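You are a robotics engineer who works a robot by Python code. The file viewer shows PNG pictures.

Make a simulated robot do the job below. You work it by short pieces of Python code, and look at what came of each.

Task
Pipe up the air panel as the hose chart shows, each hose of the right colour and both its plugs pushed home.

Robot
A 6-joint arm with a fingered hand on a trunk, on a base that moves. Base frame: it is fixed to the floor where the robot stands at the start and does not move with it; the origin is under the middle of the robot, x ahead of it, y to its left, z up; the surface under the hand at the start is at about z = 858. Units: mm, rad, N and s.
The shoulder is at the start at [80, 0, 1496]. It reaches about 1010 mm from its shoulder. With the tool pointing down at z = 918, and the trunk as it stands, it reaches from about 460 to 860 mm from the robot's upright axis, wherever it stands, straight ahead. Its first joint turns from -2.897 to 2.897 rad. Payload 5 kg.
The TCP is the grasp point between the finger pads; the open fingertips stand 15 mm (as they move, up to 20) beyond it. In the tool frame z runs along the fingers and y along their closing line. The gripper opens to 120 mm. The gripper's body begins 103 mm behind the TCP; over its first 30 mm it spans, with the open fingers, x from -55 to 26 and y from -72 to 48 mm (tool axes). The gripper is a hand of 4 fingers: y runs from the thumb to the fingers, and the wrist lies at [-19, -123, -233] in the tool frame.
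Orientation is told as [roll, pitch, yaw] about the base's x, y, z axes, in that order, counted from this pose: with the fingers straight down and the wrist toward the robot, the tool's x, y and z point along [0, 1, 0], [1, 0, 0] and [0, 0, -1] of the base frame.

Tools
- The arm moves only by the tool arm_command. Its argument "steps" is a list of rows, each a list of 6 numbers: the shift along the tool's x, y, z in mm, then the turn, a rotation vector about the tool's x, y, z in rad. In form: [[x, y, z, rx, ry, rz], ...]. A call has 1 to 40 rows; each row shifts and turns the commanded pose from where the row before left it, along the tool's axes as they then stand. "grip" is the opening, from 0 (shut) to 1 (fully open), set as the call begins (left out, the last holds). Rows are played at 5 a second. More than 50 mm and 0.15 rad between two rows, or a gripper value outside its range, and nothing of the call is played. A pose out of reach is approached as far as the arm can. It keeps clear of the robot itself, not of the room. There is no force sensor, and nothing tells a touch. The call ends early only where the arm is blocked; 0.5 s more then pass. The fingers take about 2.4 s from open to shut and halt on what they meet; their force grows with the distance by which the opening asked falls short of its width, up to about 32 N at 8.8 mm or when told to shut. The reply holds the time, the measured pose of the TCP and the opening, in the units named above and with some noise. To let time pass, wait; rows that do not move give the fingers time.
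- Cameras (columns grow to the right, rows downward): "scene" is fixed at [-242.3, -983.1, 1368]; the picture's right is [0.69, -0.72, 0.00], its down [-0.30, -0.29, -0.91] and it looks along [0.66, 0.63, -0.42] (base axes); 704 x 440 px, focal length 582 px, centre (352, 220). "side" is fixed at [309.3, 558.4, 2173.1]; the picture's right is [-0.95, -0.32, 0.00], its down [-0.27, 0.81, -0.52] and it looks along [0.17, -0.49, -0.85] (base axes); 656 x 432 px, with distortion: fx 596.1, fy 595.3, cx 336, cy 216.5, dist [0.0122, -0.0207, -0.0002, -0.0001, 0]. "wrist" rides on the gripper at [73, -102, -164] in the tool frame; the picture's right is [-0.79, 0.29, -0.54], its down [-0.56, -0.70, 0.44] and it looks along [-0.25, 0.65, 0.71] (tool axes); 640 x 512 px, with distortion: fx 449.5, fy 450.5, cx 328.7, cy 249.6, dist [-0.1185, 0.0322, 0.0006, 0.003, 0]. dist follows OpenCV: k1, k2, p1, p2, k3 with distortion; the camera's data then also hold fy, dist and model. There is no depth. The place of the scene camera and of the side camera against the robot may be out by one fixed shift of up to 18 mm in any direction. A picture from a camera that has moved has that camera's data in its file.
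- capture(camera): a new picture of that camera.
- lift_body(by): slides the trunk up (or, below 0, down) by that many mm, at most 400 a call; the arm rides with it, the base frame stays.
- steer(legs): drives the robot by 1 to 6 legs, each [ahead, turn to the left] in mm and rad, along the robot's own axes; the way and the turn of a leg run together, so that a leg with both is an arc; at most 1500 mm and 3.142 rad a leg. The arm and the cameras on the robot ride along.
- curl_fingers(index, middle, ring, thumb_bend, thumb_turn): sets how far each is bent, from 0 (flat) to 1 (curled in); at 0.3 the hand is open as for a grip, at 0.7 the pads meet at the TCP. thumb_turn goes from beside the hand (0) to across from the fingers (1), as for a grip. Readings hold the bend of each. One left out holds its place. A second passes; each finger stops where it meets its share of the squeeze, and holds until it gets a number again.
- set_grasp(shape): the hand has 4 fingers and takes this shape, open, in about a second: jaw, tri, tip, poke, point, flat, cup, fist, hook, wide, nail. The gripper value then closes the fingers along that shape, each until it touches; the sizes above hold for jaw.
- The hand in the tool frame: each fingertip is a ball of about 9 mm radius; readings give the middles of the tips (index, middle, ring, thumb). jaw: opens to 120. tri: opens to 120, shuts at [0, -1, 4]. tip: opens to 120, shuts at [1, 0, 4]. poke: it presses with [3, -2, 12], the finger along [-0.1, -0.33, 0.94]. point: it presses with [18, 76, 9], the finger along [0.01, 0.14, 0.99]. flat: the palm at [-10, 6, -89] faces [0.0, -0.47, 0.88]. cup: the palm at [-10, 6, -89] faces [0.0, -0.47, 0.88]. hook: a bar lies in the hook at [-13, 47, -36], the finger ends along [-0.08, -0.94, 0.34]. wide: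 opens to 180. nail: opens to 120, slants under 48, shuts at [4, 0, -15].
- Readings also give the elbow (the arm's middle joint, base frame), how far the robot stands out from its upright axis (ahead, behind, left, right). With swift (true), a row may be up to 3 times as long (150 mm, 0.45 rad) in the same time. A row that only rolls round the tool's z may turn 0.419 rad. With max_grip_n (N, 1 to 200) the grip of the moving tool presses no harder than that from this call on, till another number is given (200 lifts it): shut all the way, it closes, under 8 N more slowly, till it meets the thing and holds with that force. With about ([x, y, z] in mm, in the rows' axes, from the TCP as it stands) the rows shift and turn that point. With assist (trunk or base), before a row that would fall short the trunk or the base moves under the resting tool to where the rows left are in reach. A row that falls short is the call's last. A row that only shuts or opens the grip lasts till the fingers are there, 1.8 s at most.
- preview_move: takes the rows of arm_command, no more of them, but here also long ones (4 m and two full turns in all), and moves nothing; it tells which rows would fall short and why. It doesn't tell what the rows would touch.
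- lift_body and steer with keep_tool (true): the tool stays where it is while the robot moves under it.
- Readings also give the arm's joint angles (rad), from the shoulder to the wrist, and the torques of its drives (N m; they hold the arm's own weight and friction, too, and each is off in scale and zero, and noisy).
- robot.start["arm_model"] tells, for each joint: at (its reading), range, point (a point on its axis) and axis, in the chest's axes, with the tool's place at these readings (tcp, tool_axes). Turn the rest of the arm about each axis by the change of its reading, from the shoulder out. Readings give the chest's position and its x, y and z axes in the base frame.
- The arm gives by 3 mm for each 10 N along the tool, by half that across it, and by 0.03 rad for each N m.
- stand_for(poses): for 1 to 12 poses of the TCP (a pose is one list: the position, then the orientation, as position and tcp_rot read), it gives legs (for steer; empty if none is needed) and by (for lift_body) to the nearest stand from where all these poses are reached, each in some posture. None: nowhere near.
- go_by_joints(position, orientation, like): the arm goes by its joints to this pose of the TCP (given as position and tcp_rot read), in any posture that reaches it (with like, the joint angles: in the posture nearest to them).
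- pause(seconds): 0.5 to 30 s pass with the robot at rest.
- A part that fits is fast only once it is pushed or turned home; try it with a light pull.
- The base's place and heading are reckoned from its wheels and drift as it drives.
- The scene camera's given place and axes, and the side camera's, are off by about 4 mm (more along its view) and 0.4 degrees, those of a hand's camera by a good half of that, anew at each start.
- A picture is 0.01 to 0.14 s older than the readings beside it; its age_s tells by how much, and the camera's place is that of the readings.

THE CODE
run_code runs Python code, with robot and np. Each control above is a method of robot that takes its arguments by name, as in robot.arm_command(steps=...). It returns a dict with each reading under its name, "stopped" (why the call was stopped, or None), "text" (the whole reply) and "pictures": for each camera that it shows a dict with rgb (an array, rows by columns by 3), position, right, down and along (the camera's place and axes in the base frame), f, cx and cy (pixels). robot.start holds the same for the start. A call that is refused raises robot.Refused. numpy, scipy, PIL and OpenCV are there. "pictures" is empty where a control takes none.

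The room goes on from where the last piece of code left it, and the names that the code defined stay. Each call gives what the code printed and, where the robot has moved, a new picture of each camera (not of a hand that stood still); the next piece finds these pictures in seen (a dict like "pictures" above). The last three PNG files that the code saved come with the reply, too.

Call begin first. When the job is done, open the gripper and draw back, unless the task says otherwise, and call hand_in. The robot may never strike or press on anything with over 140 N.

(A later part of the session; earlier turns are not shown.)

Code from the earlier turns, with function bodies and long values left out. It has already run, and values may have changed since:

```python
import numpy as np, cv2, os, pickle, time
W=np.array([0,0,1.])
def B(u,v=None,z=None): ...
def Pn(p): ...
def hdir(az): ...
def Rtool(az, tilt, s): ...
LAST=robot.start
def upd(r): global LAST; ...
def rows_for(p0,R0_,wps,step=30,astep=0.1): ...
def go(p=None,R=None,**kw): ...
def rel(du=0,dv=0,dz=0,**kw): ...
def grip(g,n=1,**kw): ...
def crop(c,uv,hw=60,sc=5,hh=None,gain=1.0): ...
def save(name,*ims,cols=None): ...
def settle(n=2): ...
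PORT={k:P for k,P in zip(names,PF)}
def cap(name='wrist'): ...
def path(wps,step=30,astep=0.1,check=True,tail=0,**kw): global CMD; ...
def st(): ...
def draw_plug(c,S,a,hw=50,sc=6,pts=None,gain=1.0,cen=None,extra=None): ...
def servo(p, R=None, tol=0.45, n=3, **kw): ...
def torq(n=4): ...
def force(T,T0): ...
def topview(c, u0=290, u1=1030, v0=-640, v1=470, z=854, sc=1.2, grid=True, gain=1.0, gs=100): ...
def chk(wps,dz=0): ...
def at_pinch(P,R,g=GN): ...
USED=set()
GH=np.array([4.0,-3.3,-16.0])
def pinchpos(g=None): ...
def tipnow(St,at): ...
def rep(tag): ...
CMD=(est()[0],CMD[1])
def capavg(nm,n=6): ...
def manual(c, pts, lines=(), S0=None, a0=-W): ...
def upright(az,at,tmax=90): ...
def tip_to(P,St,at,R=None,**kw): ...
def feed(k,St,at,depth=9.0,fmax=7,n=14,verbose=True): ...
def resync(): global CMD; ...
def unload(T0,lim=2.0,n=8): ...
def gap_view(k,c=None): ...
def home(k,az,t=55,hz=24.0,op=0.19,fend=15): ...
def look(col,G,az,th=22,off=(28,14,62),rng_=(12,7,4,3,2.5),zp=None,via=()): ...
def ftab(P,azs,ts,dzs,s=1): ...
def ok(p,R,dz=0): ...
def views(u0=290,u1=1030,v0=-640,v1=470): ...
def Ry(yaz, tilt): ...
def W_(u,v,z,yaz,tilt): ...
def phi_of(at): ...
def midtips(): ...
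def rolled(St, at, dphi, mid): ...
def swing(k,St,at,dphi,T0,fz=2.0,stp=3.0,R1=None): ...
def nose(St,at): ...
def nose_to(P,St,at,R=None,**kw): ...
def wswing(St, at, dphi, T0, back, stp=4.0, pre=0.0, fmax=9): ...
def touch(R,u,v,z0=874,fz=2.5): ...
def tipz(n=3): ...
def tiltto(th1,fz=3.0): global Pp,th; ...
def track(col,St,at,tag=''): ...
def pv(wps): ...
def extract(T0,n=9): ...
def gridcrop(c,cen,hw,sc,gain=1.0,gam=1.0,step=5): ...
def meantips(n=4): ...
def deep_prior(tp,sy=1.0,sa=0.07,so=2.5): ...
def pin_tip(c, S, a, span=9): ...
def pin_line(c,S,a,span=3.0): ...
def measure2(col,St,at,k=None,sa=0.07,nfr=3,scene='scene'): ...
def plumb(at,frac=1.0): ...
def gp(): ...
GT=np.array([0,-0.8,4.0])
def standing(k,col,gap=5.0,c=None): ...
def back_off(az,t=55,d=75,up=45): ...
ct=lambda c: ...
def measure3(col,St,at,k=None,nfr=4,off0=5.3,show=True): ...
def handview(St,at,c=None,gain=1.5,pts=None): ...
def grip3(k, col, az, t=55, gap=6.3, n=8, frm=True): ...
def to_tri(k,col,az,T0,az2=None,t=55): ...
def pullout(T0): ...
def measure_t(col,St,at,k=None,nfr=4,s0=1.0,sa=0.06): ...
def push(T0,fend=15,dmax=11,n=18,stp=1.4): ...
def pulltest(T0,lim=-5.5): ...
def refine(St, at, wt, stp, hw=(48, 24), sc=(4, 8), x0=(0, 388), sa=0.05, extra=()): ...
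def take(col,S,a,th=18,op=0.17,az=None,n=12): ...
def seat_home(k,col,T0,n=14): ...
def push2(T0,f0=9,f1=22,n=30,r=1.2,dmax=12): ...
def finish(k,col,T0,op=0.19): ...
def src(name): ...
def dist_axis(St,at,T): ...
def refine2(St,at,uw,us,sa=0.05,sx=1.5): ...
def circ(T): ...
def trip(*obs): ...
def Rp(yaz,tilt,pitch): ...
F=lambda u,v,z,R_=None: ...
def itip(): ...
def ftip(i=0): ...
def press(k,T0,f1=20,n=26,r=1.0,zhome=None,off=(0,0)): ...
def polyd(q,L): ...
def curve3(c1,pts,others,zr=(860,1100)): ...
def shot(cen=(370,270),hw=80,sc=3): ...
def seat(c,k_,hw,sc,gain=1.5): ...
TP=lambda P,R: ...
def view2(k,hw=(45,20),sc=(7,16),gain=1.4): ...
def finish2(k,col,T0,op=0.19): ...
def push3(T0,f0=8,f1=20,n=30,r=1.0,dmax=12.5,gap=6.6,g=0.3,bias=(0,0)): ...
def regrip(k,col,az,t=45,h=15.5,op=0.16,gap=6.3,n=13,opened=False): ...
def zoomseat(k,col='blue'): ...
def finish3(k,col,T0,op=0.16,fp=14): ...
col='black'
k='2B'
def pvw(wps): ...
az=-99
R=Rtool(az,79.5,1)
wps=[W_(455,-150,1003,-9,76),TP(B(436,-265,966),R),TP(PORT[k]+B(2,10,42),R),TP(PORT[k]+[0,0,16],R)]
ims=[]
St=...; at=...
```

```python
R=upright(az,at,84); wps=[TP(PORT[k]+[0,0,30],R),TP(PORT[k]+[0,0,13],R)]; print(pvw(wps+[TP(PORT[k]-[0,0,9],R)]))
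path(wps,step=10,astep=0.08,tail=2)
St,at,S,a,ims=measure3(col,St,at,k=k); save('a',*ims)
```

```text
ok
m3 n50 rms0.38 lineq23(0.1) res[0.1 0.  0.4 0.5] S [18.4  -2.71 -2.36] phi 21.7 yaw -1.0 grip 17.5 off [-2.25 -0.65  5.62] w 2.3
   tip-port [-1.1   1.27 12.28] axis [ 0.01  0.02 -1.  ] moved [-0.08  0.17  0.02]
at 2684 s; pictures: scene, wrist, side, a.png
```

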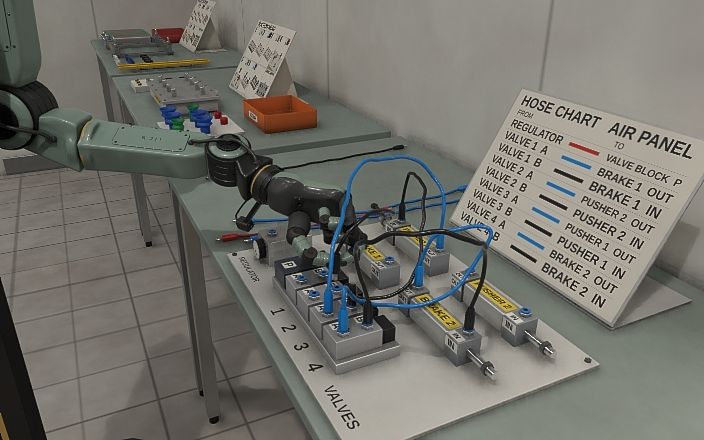

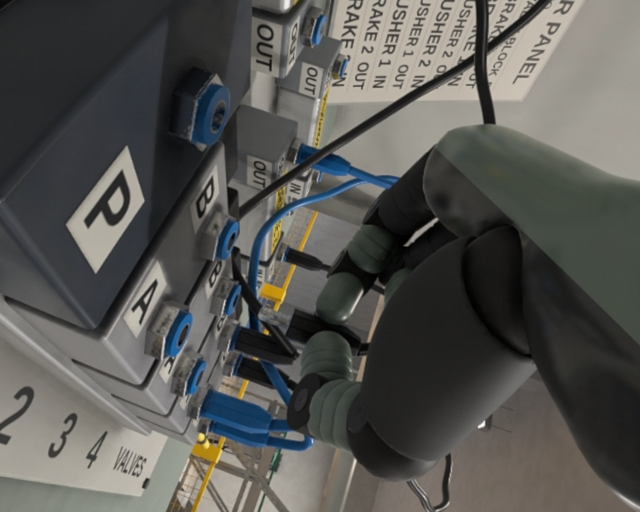

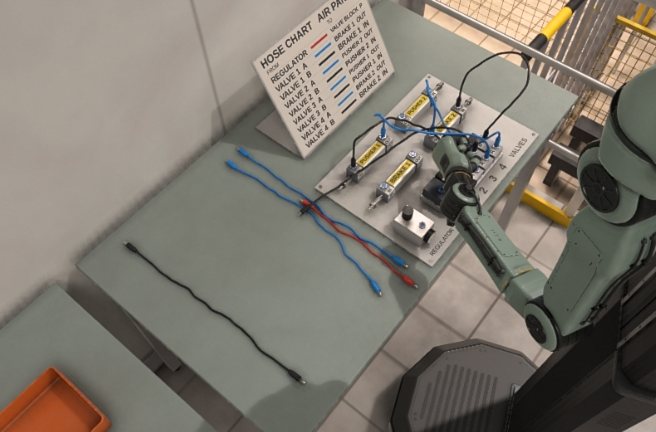

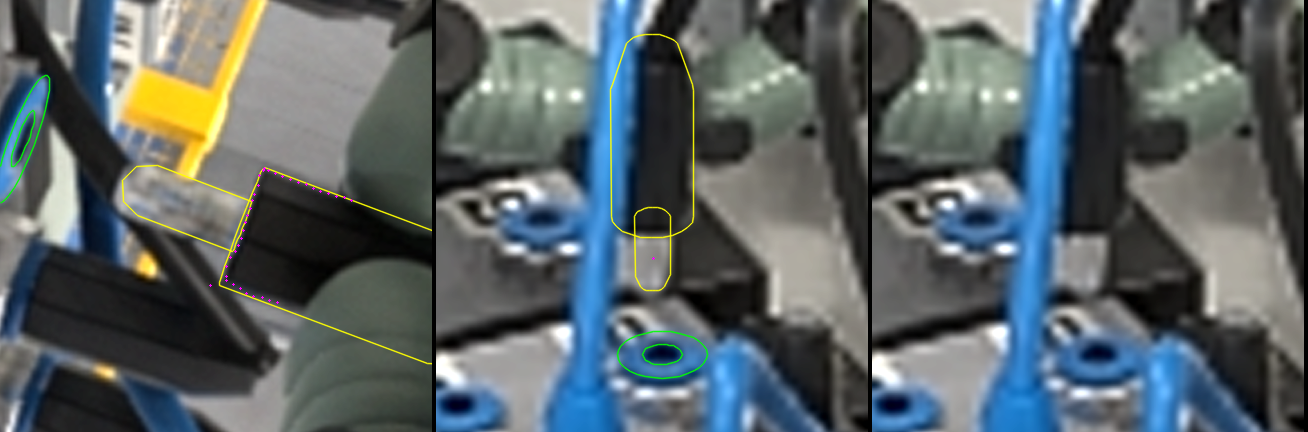

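```python
tip_to(PORT[k]+[0,0,3.5],St,at,plumb(at,.8),step=5,tail=1,check=False); print(Pn(tipnow(St,at)-PORT[k]))
z,f,T0=feed(k,St,at,depth=7.5,fmax=5.5); print(LAST['gripper_width'])
cs=capavg('scene',3); save('a',gap_view(k),draw_plug(cs,PORT[k]+[0,0,6],-W,24,9,gain=1.4))
```

```text
[-0.62 -0.54  3.86]
feed z:F 2.4:1.1 0.2:-0.5 -1.3:1.6 -2.0:1.5 -3.7:3.7 -4.4:5.8 last F [1.1  1.22 5.76] xy [ 0.47 -0.37]
1.7
at 2700 s; pictures: scene, wrist, side, a.png
```

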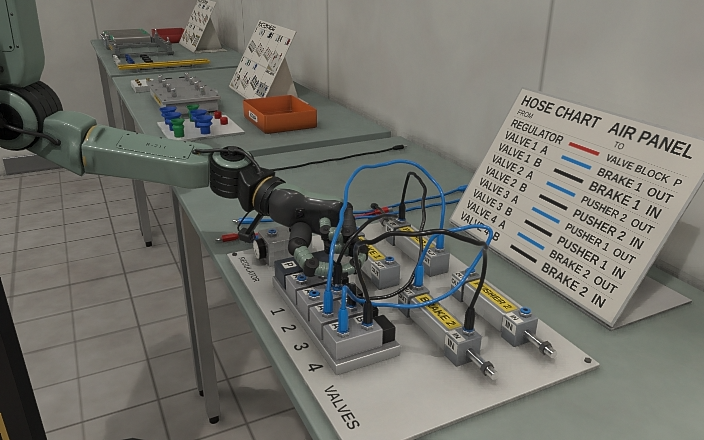

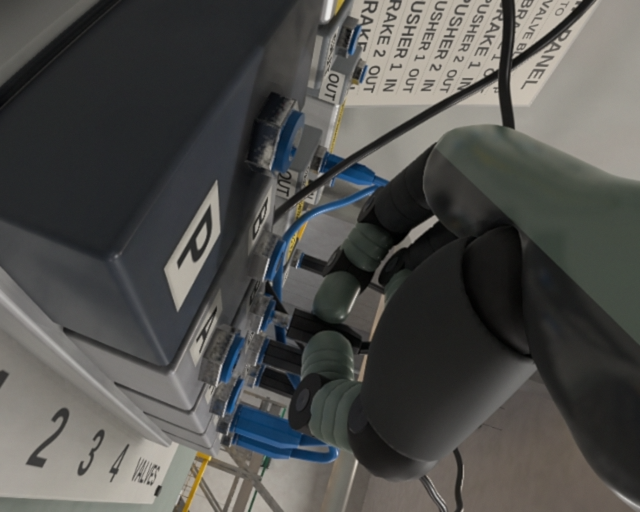

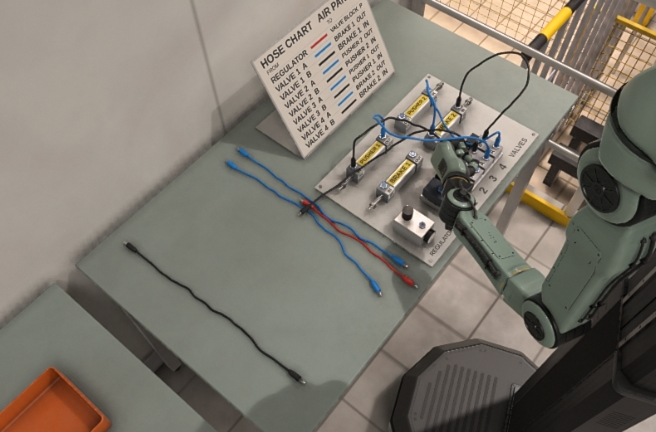

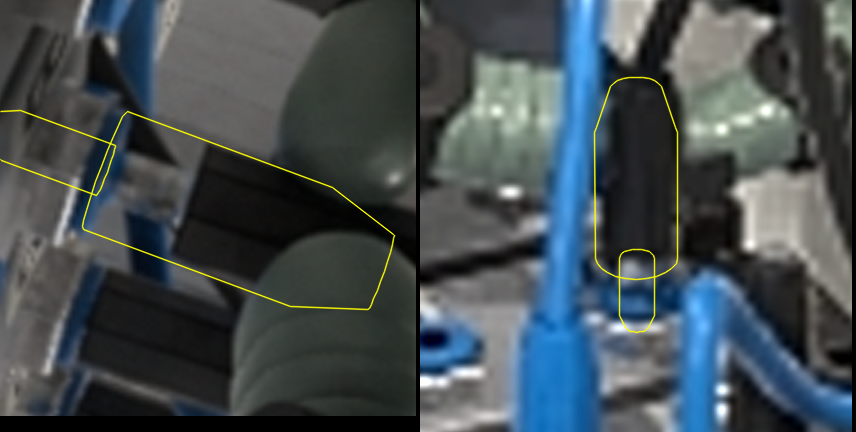

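```python
open('lib47.py','w').write('''
def wiggle(k,St,at,T0,ft=4.8,n=12,depth=7.8,r=1.0):
    p0=CMD[0].copy(); log=[]; zc=0; xy=np.zeros(2); f=force(torq(2),T0)
    for i in range(n):
        an=i*2*np.pi/5; zc-=np.clip((ft-f[2])*0.45,-0.8,1.3); xy+=np.clip(f[:2]*0.25,-.5,.5)
        go(p0+B(xy[0]+r*np.cos(an),xy[1]+r*np.sin(an),zc),check=False); f=force(torq(2),T0); z=(tipnow(St,at)-PORT[k])[2]; log.append('%.1f:%.1f'%(z,f[2]))
        if z<-depth and f[2]>3: break
    go(p0+B(xy[0],xy[1],zc),check=False); print('wiggle',' '.join(log),xy.round(1),LAST['gripper_width']); return z
''')
exec(open('lib47.py').read())
z=wiggle(k,St,at,T0,n=10); save('a',gap_view(k))
```

```text
wiggle -5.5:0.1 -6.8:2.4 -7.4:3.2 -8.3:5.5 [0.6 0.1] 1.0
at 2707 s; pictures: scene, wrist, side, a.png
```

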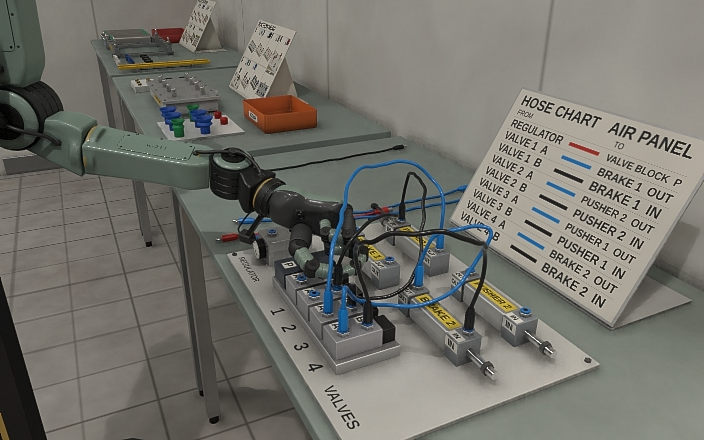

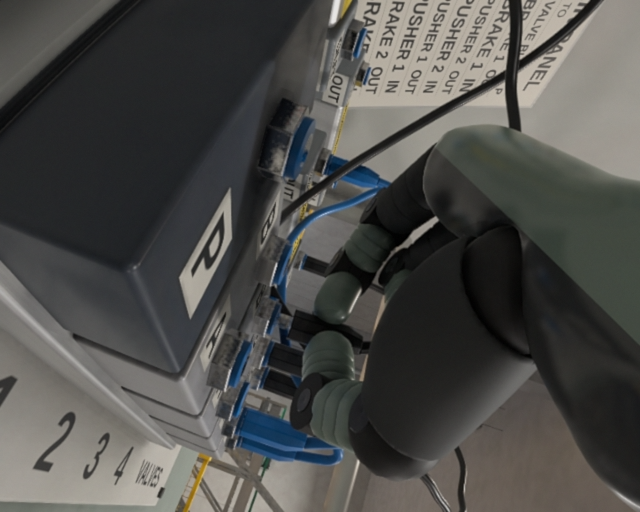

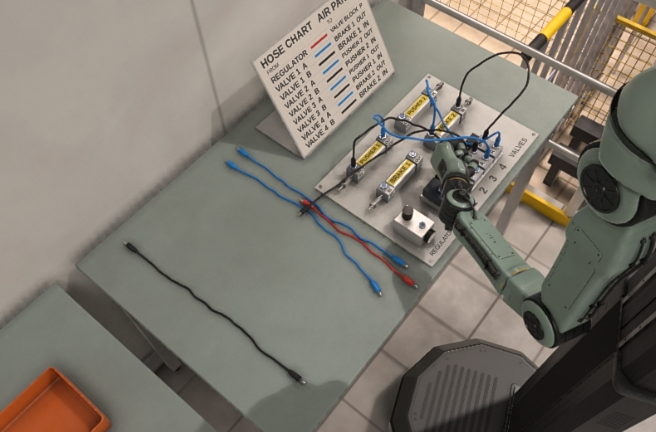

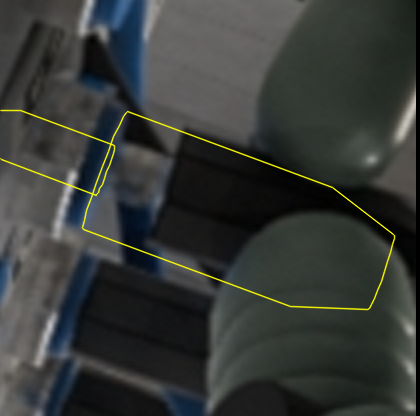

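```python
unload(T0); grip(0.2,max_grip_n=200); settle(1); resync()
go(CMD[0]-hdir(az)*14+[0,0,8],step=7,check=False)
P=pinchpos(GH)-hdir(az)*50+[0,0,35]; go(*at_pinch(P,Rtool(az,48,1),GH),step=15,astep=0.08)
upd(robot.set_grasp(shape='tri')); grip(0.17,max_grip_n=200)
S,a,im=standing(k,col,7); save('a',im,crop(capavg('scene',2),(340,250),70,4,gain=1.4))
```

```text
standing 2B gap 7.3 lean [-0.08 -0.02] n 50 rms 0.63
at 2718 s; pictures: scene, wrist, side, a.png
```

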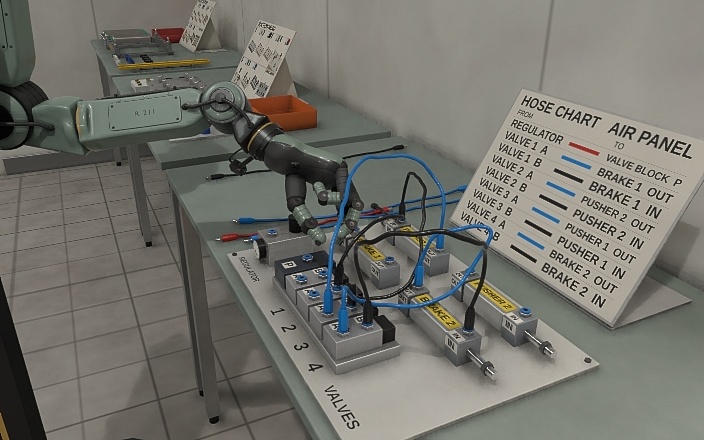

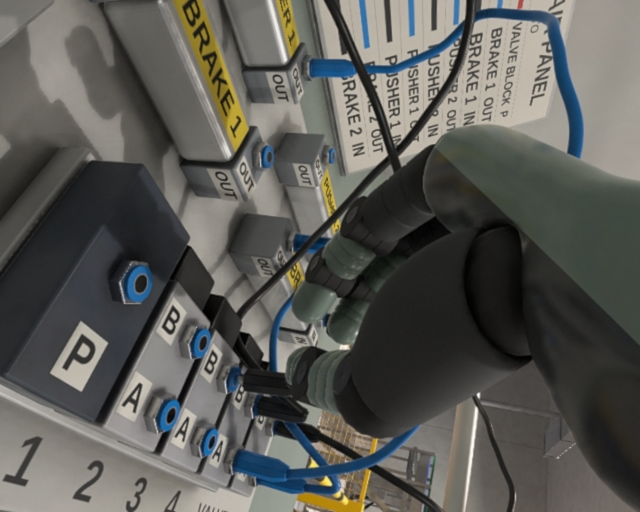

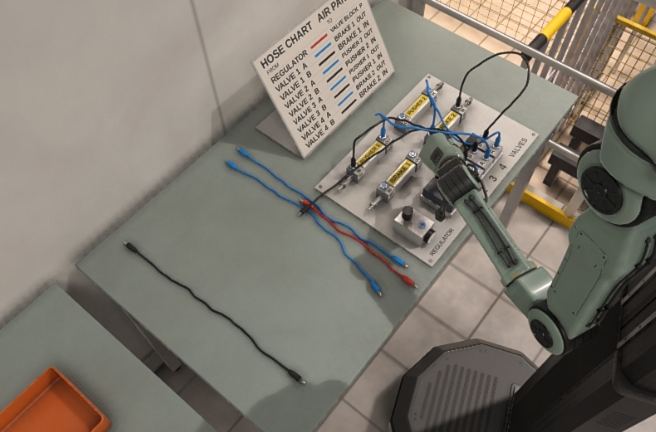

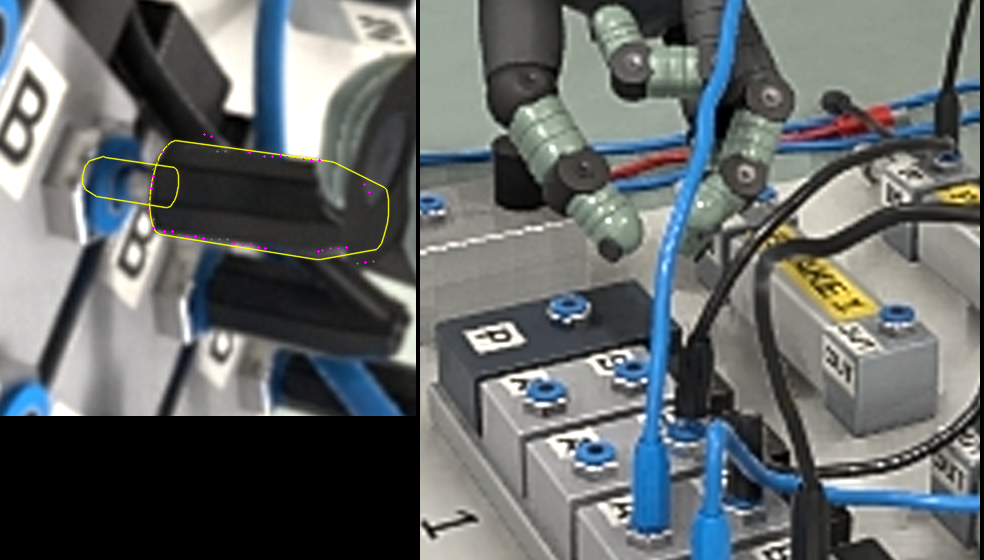

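```python
R=Rtool(az,48,1); P=PORT[k]+[0,0,7+15.5]
path([(P-hdir(az)*36+[0,0,10]-R@GT,R),(P-hdir(az)*12+[0,0,2]-R@GT,R)],step=10)
T0,ims=regrip(k,col,az,t=48,gap=7,opened=True)
ck=push3(T0,gap=8,dmax=14); print(ck,LAST['fingertips']); im=zoomseat(k,col)
unload(T0); save('a',*ims,im)
```

```text
sim err 0.0 margin 0.78 jump 0.05 [ 0.93 -0.18  1.78 -0.48 -0.68 -0.5 ]
servo [-0.08  0.7   0.37]
standing 2B gap 7.1 lean [-0.09  0.02] n 79 rms 0.77
regrip w 2.8 [[11.6, 9.2, 5.0], [-11.0, 12.4, 5.0], [-32.5, -5.6, -77.3], [0.0, -13.5, 3.7]] [2.02 1.08 2.12]
push travel:F 0.7:6.0(1,2) 1.3:4.7(1,1) 2.3:6.6(1,0) 2.6:5.9(3,1) 3.5:8.4(1,3) 3.6:9.1(-2,3) 5.1:9.0(-1,1) 5.7:8.2(-2,1) 6.3:9.0(1,2) 6.6:11.9(0,3) 6.6:10.6(1,2) 8.6:14.1(-3,3) 8.7:11.7(-2,0) 8.8:12.5(1,-0) 9.8:13.8(0,0) 10.7:15.2(1,1) 11.7:15.1(0,1) 13.3:16.6(-1,3) xy [0.9 6. ]
False [[9.9, 3.7, 2.8], [-11.3, 13.0, 5.4], [-33.4, -5.1, -78.7], [-3.8, -13.1, 3.9]]
at 2751 s; pictures: scene, wrist, side, a.png
```

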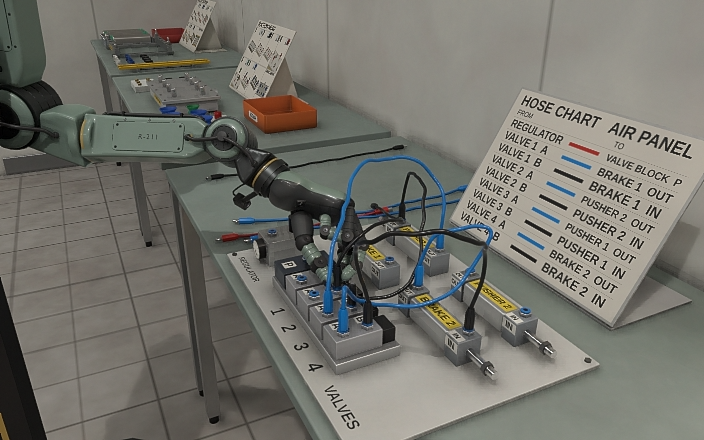

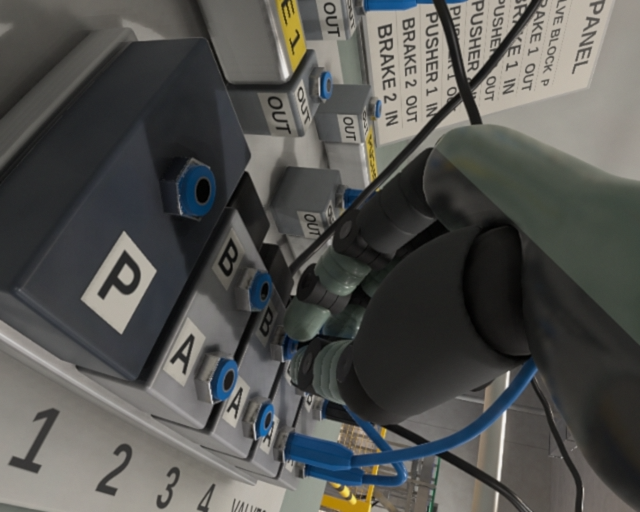

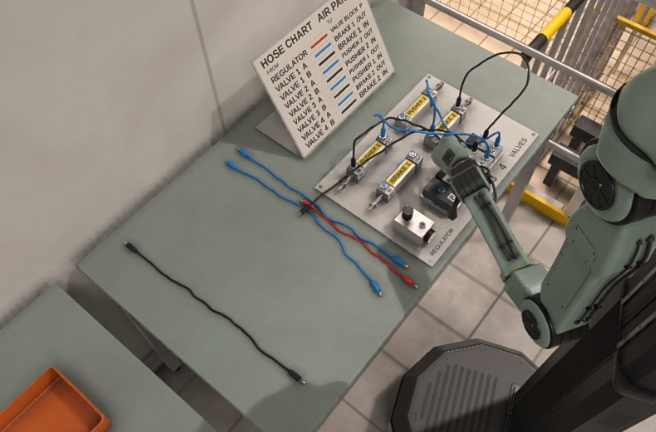

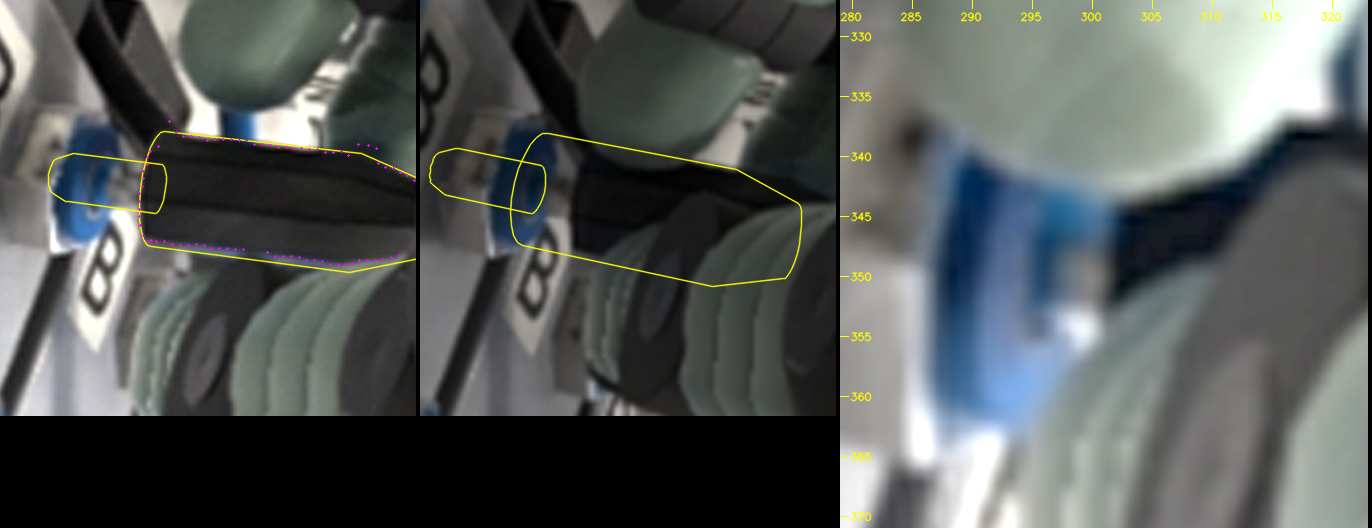

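```python
t=open('lib44.py').read().replace("g=0.3,bias=(0,0)):","g=0.3,bias=(0,0),lim=2.5):").replace("xy=np.clip(xy,-6,6)","xy=np.clip(xy,-lim,lim)"); open('lib48.py','w').write(t); exec(t)
grip(0.16,max_grip_n=200); settle(1); resync(); rel(0,-2,8,check=False)
T0,ims=regrip(k,col,az,t=42,gap=5.5,opened=True,n=15)
ck=push3(T0,gap=7,dmax=12,lim=2.0,r=1.2); print(ck,LAST['fingertips']); im=zoomseat(k,col)
unload(T0); save('a',*ims,im)
```

```text
sim err 0.0 margin 0.76 jump 0.11 [ 0.99 -0.16  1.81 -0.29 -0.75 -0.62]
servo [ 0.32 -1.28  0.7 ]
standing 2B gap 4.8 lean [0.01 0.01] n 72 rms 0.74
regrip w 4.6 [[11.7, 10.9, 4.0], [-10.8, 10.9, 4.5], [-32.8, -7.4, -75.5], [0.6, -14.1, 2.8]] [-0.39  1.21  1.54]
push travel:F 0.7:6.4(-1,2) 1.2:5.8(0,1) 0.8:7.6(-1,1) 1.4:8.2(1,-0) 2.0:6.6(1,0) 2.6:10.1(-2,2) 1.9:9.2(-3,0) 3.1:8.7(0,-3) 2.8:9.5(2,-2) 3.4:13.5(1,3) 3.7:10.5(1,2) 4.1:15.1(-2,3) 5.0:13.4(-1,2) 5.6:13.8(0,0) 6.6:12.6(3,-1) 8.0:11.6(2,-0) 8.2:14.6(-1,3) 9.8:16.3(-2,2) xy [0. 2.]
False [[10.5, 7.7, 3.1], [-10.7, 9.3, 4.0], [-32.1, -4.5, -78.4], [-3.8, -13.9, 2.5]]
at 2786 s; pictures: scene, wrist, side, a.png
```

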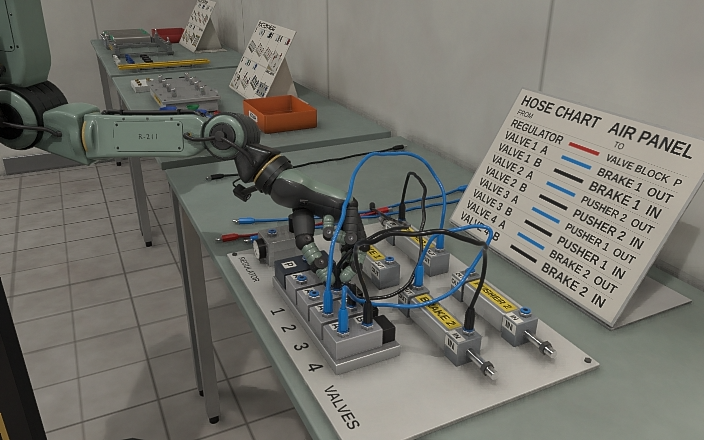

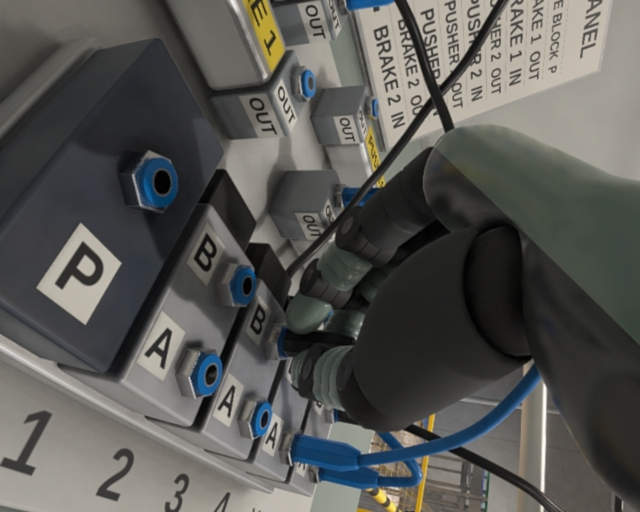

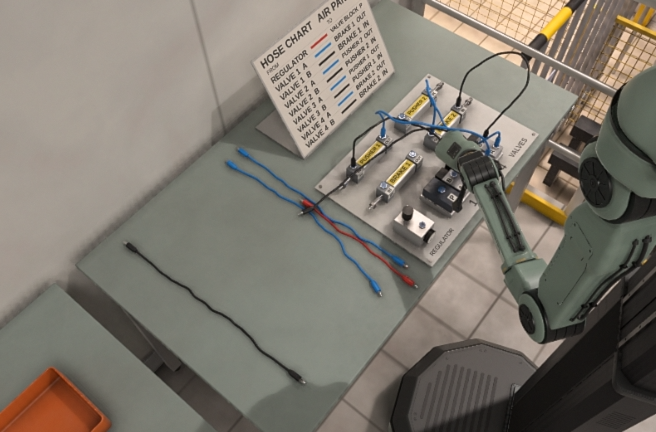

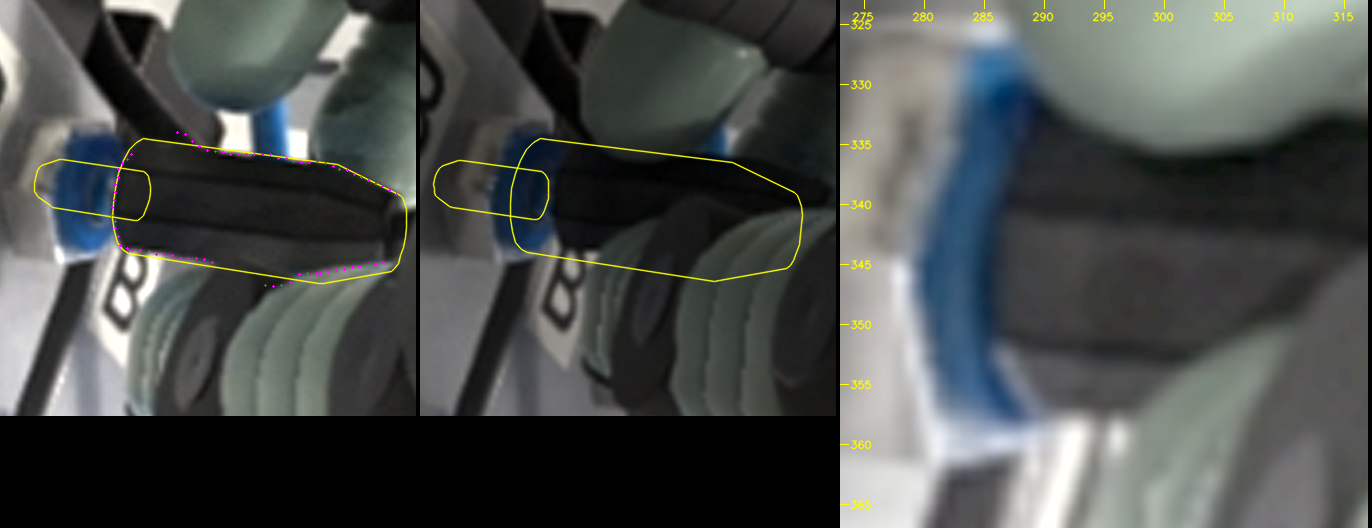

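```python
ims=finish3(k,col,T0); USED.add('2B')
go(CMD[0]-hdir(az)*30+[0,0,22],step=10,tail=1); ims.append(zoomseat(k,col))
go(CMD[0]-hdir(az)*70+B(-15,0,40),step=20,tail=1)
upd(robot.set_grasp(shape='nail')); grip(0.18,max_grip_n=200)
wps=[W_(450,-60,1080,0,25),W_(560,40,1050,-10,0)]; print(pvw(wps)); path(wps,step=30,tail=1)
cw=cap(); cd=capavg('side',3)
save('a',*ims); save('b',topview(cw,u0=520,u1=800,v0=-150,v1=200,sc=2.5,gain=1.3,gs=50),topview(cd,u0=520,u1=800,v0=-150,v1=200,sc=2.5,gain=1.3,gs=50))
```

```text
pull F -5.7 rise 0.3
pressed again [-1.79  1.03 14.04]
ok
at 2809 s; pictures: scene, wrist, side, a.png, b.png
```

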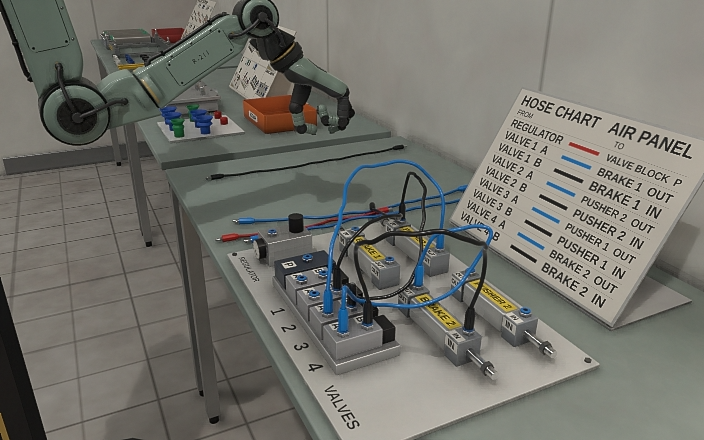

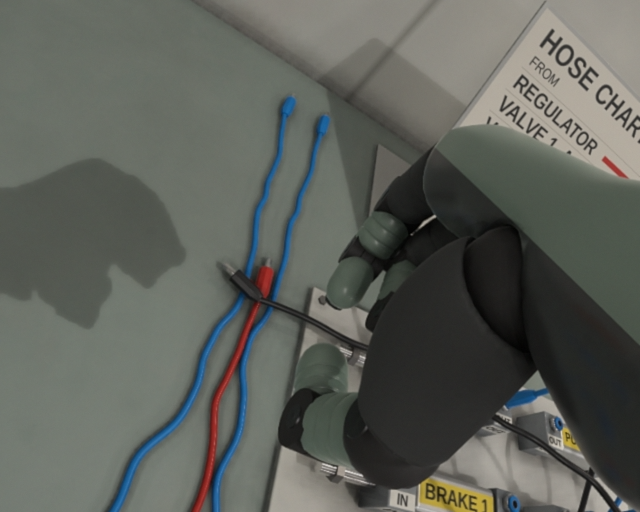

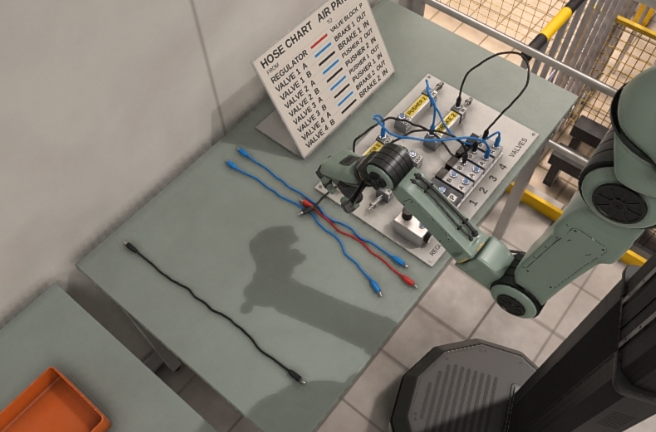

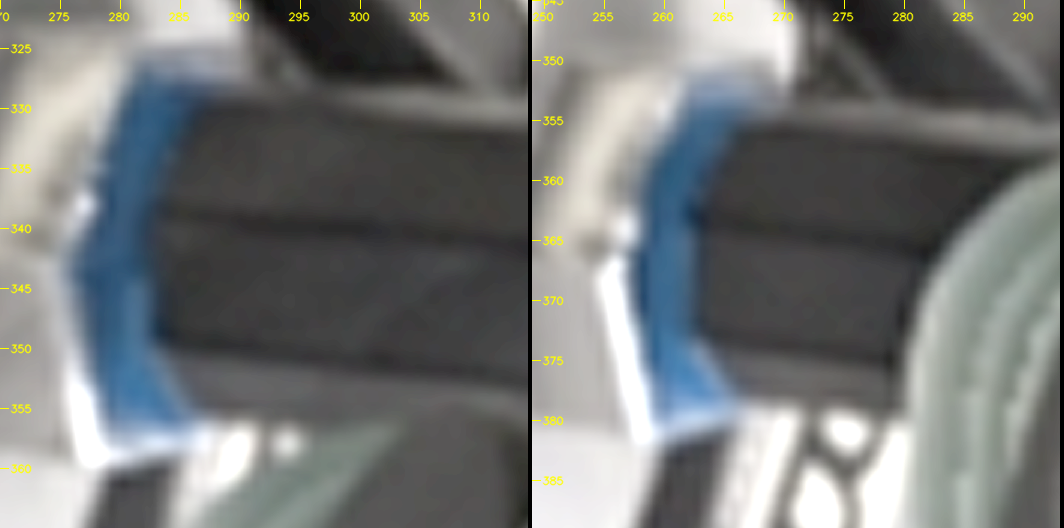

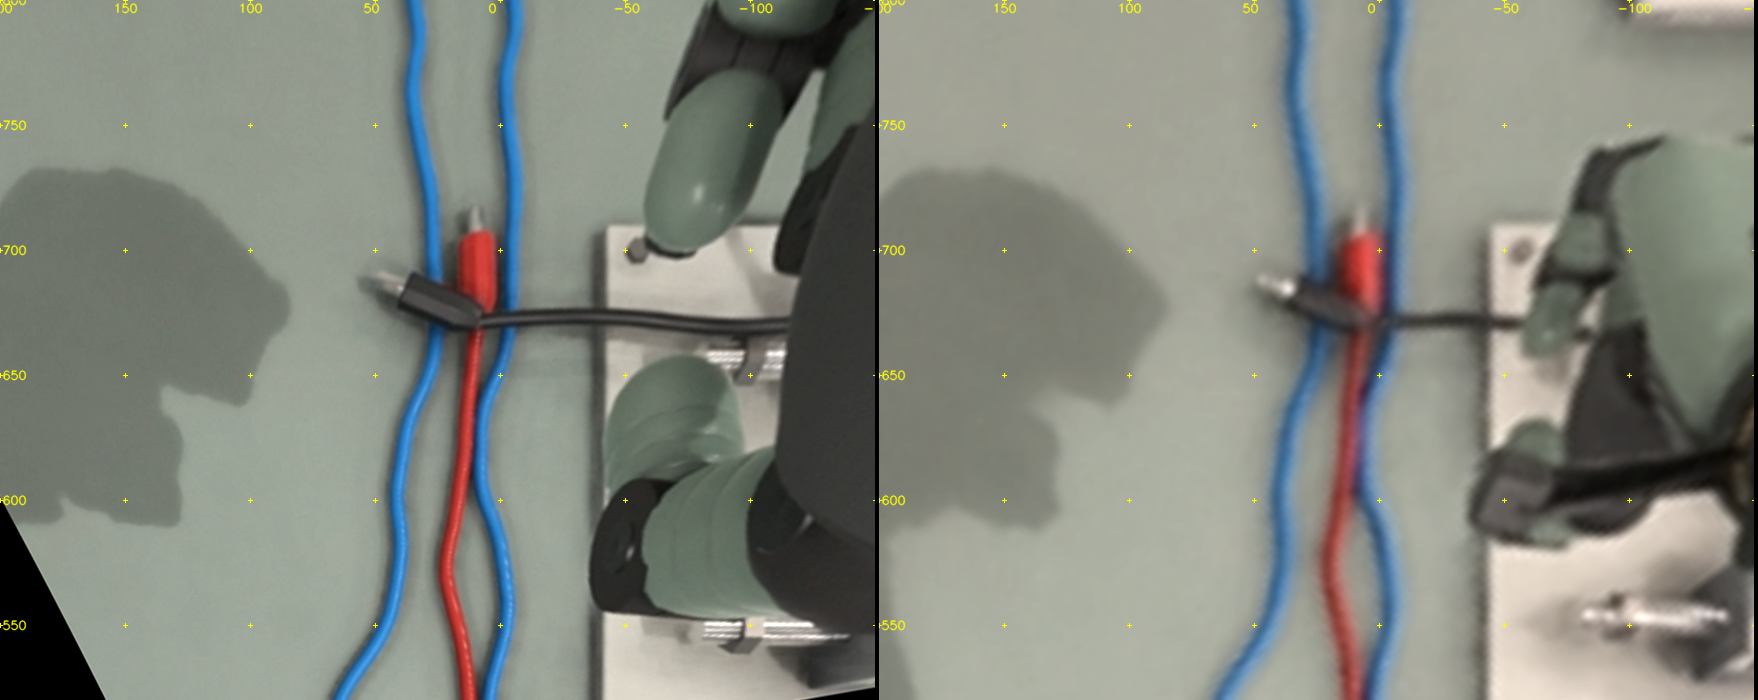

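```python
cs=capavg('scene',5)
save('a',gridcrop(cs,(385,215),35,10,gain=1.5,step=5),gridcrop(cw,(290,310),80,4.4,gain=1.3,step=10),gridcrop(cd,(315,203),30,8,gain=1.4,step=5))
```

```text
at 2809 s; pictures: a.png
```

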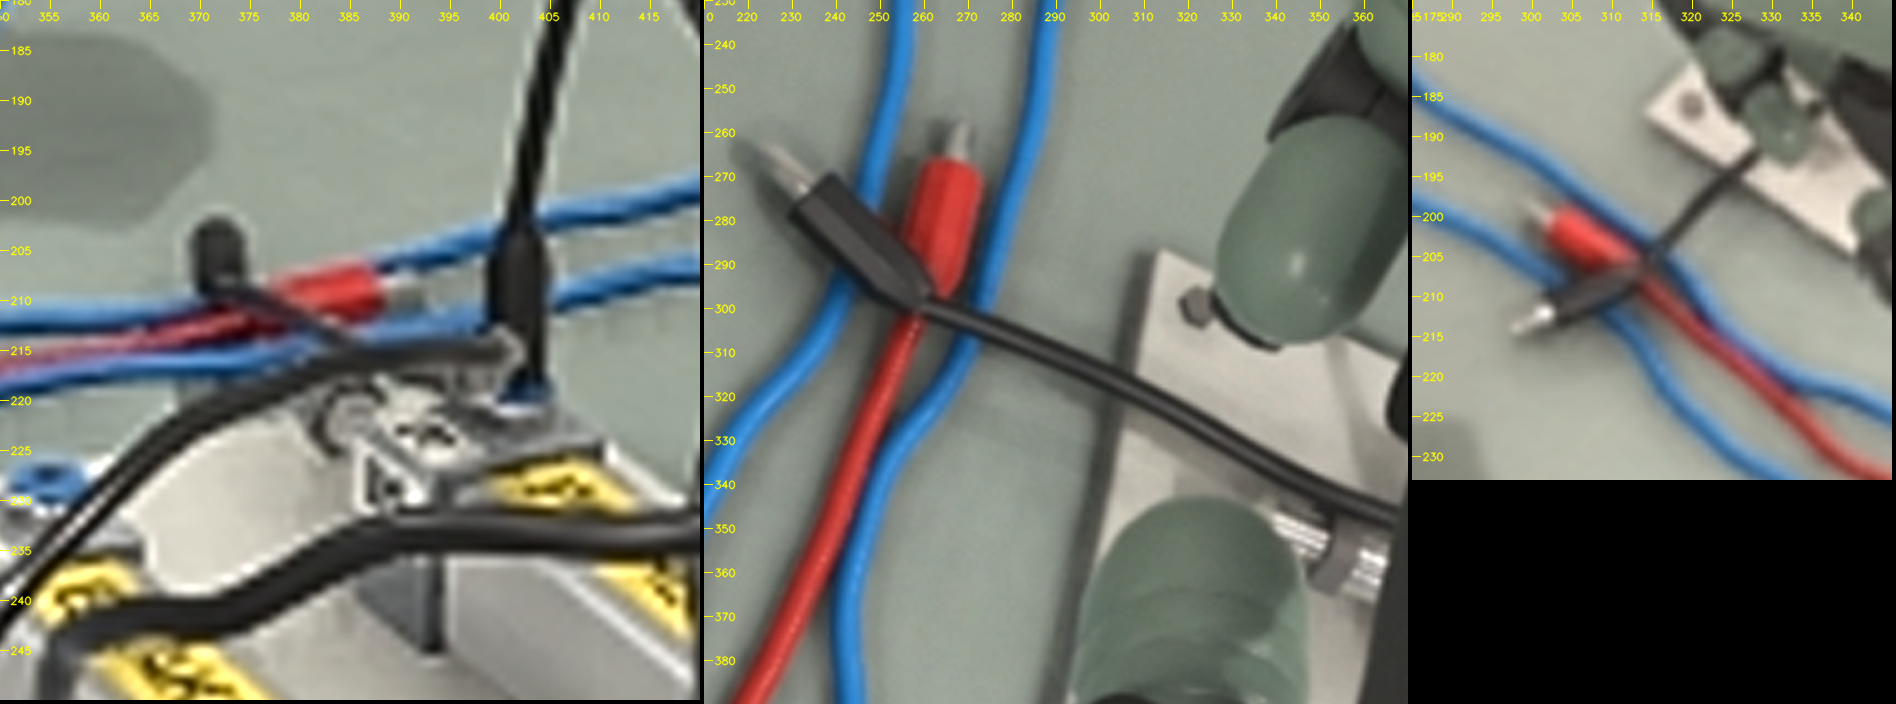

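```python
print(trip((cw,(258,297)),(cs,(372,208.7)),(cd,(313.3,206.7))), trip((cw,(236,275)),(cs,(371.5,204)),(cd,(303,211.5))))
print(curve3(cw,[(270,302),(285,308.5),(300,315),(320,325),(345,339),(365,347)],[(cs,[(372,208.7),(378,210.7),(385,214),(393,216),(400,216)])],zr=(852,960)))
```

```text
(array([666.5,  12.2, 865.9]), [array([2.2, 0.4]), array([-0.3,  0.1]), array([-0.5,  0.4])]) (array([678.8,  38.1, 864.4]), [array([ 1. , -0.5]), array([-0.4,  0.2]), array([-0.2,  0. ])])
[[665.   3. 869.   0.]
 [662. -10. 873.   0.]
 [660. -24. 878.   0.]
 [656. -42. 883.   0.]
 [649. -65. 890.   0.]
 [647. -84. 895.   0.]]
at 2809 s; pictures: none, as the robot has not moved
```

```python
R=Rtool(80,0,-1); G=B(661.3,-15,876.5)
wps=[at_pinch(G+[0,0,70],R),at_pinch(G+[0,0,22],R)]; print(pvw(wps)); path(wps,step=25,tail=1); c1=cap()
print(servo(*at_pinch(G,R),step=6)); c2=cap()
grip(0,max_grip_n=8); settle(2); print(LAST['gripper_width'],LAST['fingertips']); c3=cap()
save('a',*[crop(c,(310,330),70,4,gain=1.4) for c in (c1,c2,c3)])
```

```text
ok
[-1.01  0.05 -0.36]
0.0 [[6.9, 6.1, -14.4], [-11.9, -4.0, -67.9], [-33.1, -5.6, -77.2], [4.0, -11.8, -16.6]]
at 2817 s; pictures: scene, wrist, side, a.png
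```

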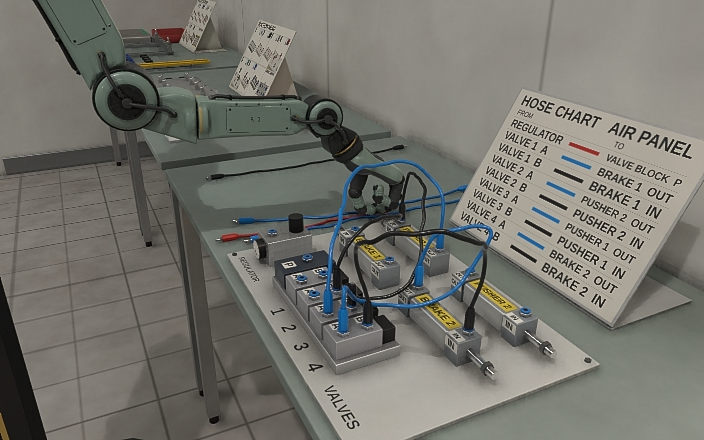

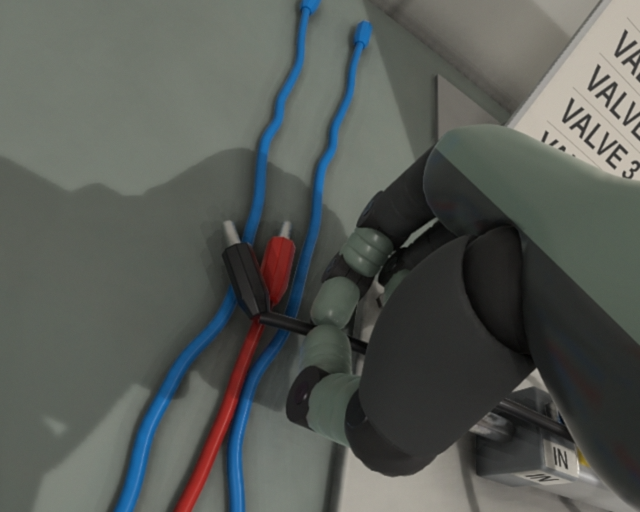

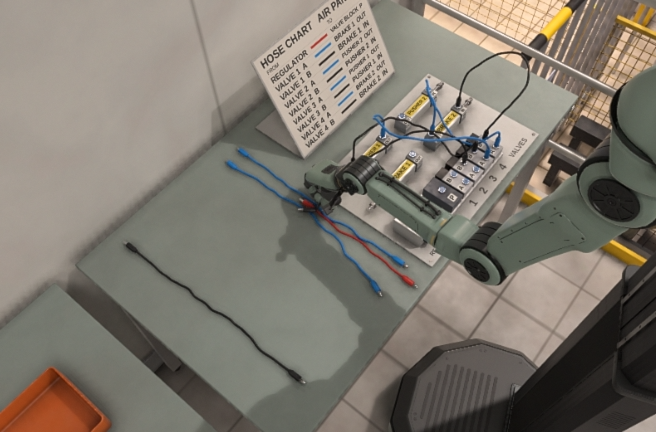

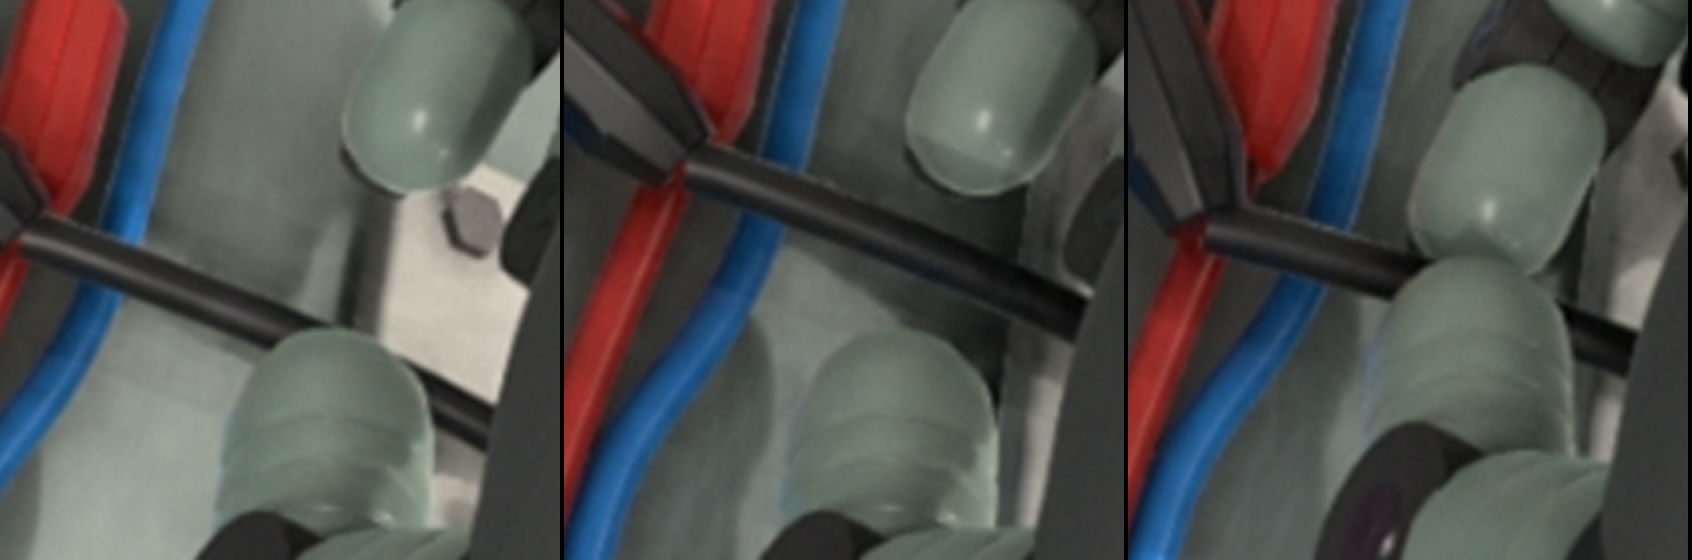

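```python
rel(dz=15,step=5,check=False,tail=1); c3=cap(); print(LAST['gripper_width'],LAST['fingertips'])
save('a',crop(c3,(310,330),90,4,gain=1.4),crop(capavg('scene',3),(378,205),30,12,gain=1.5))
```

```text
0.0 [[6.9, 6.1, -14.4], [-12.3, -2.6, -69.4], [-32.8, -4.7, -77.8], [4.0, -11.8, -16.6]]
at 2818 s; pictures: scene, wrist, side, a.png
```

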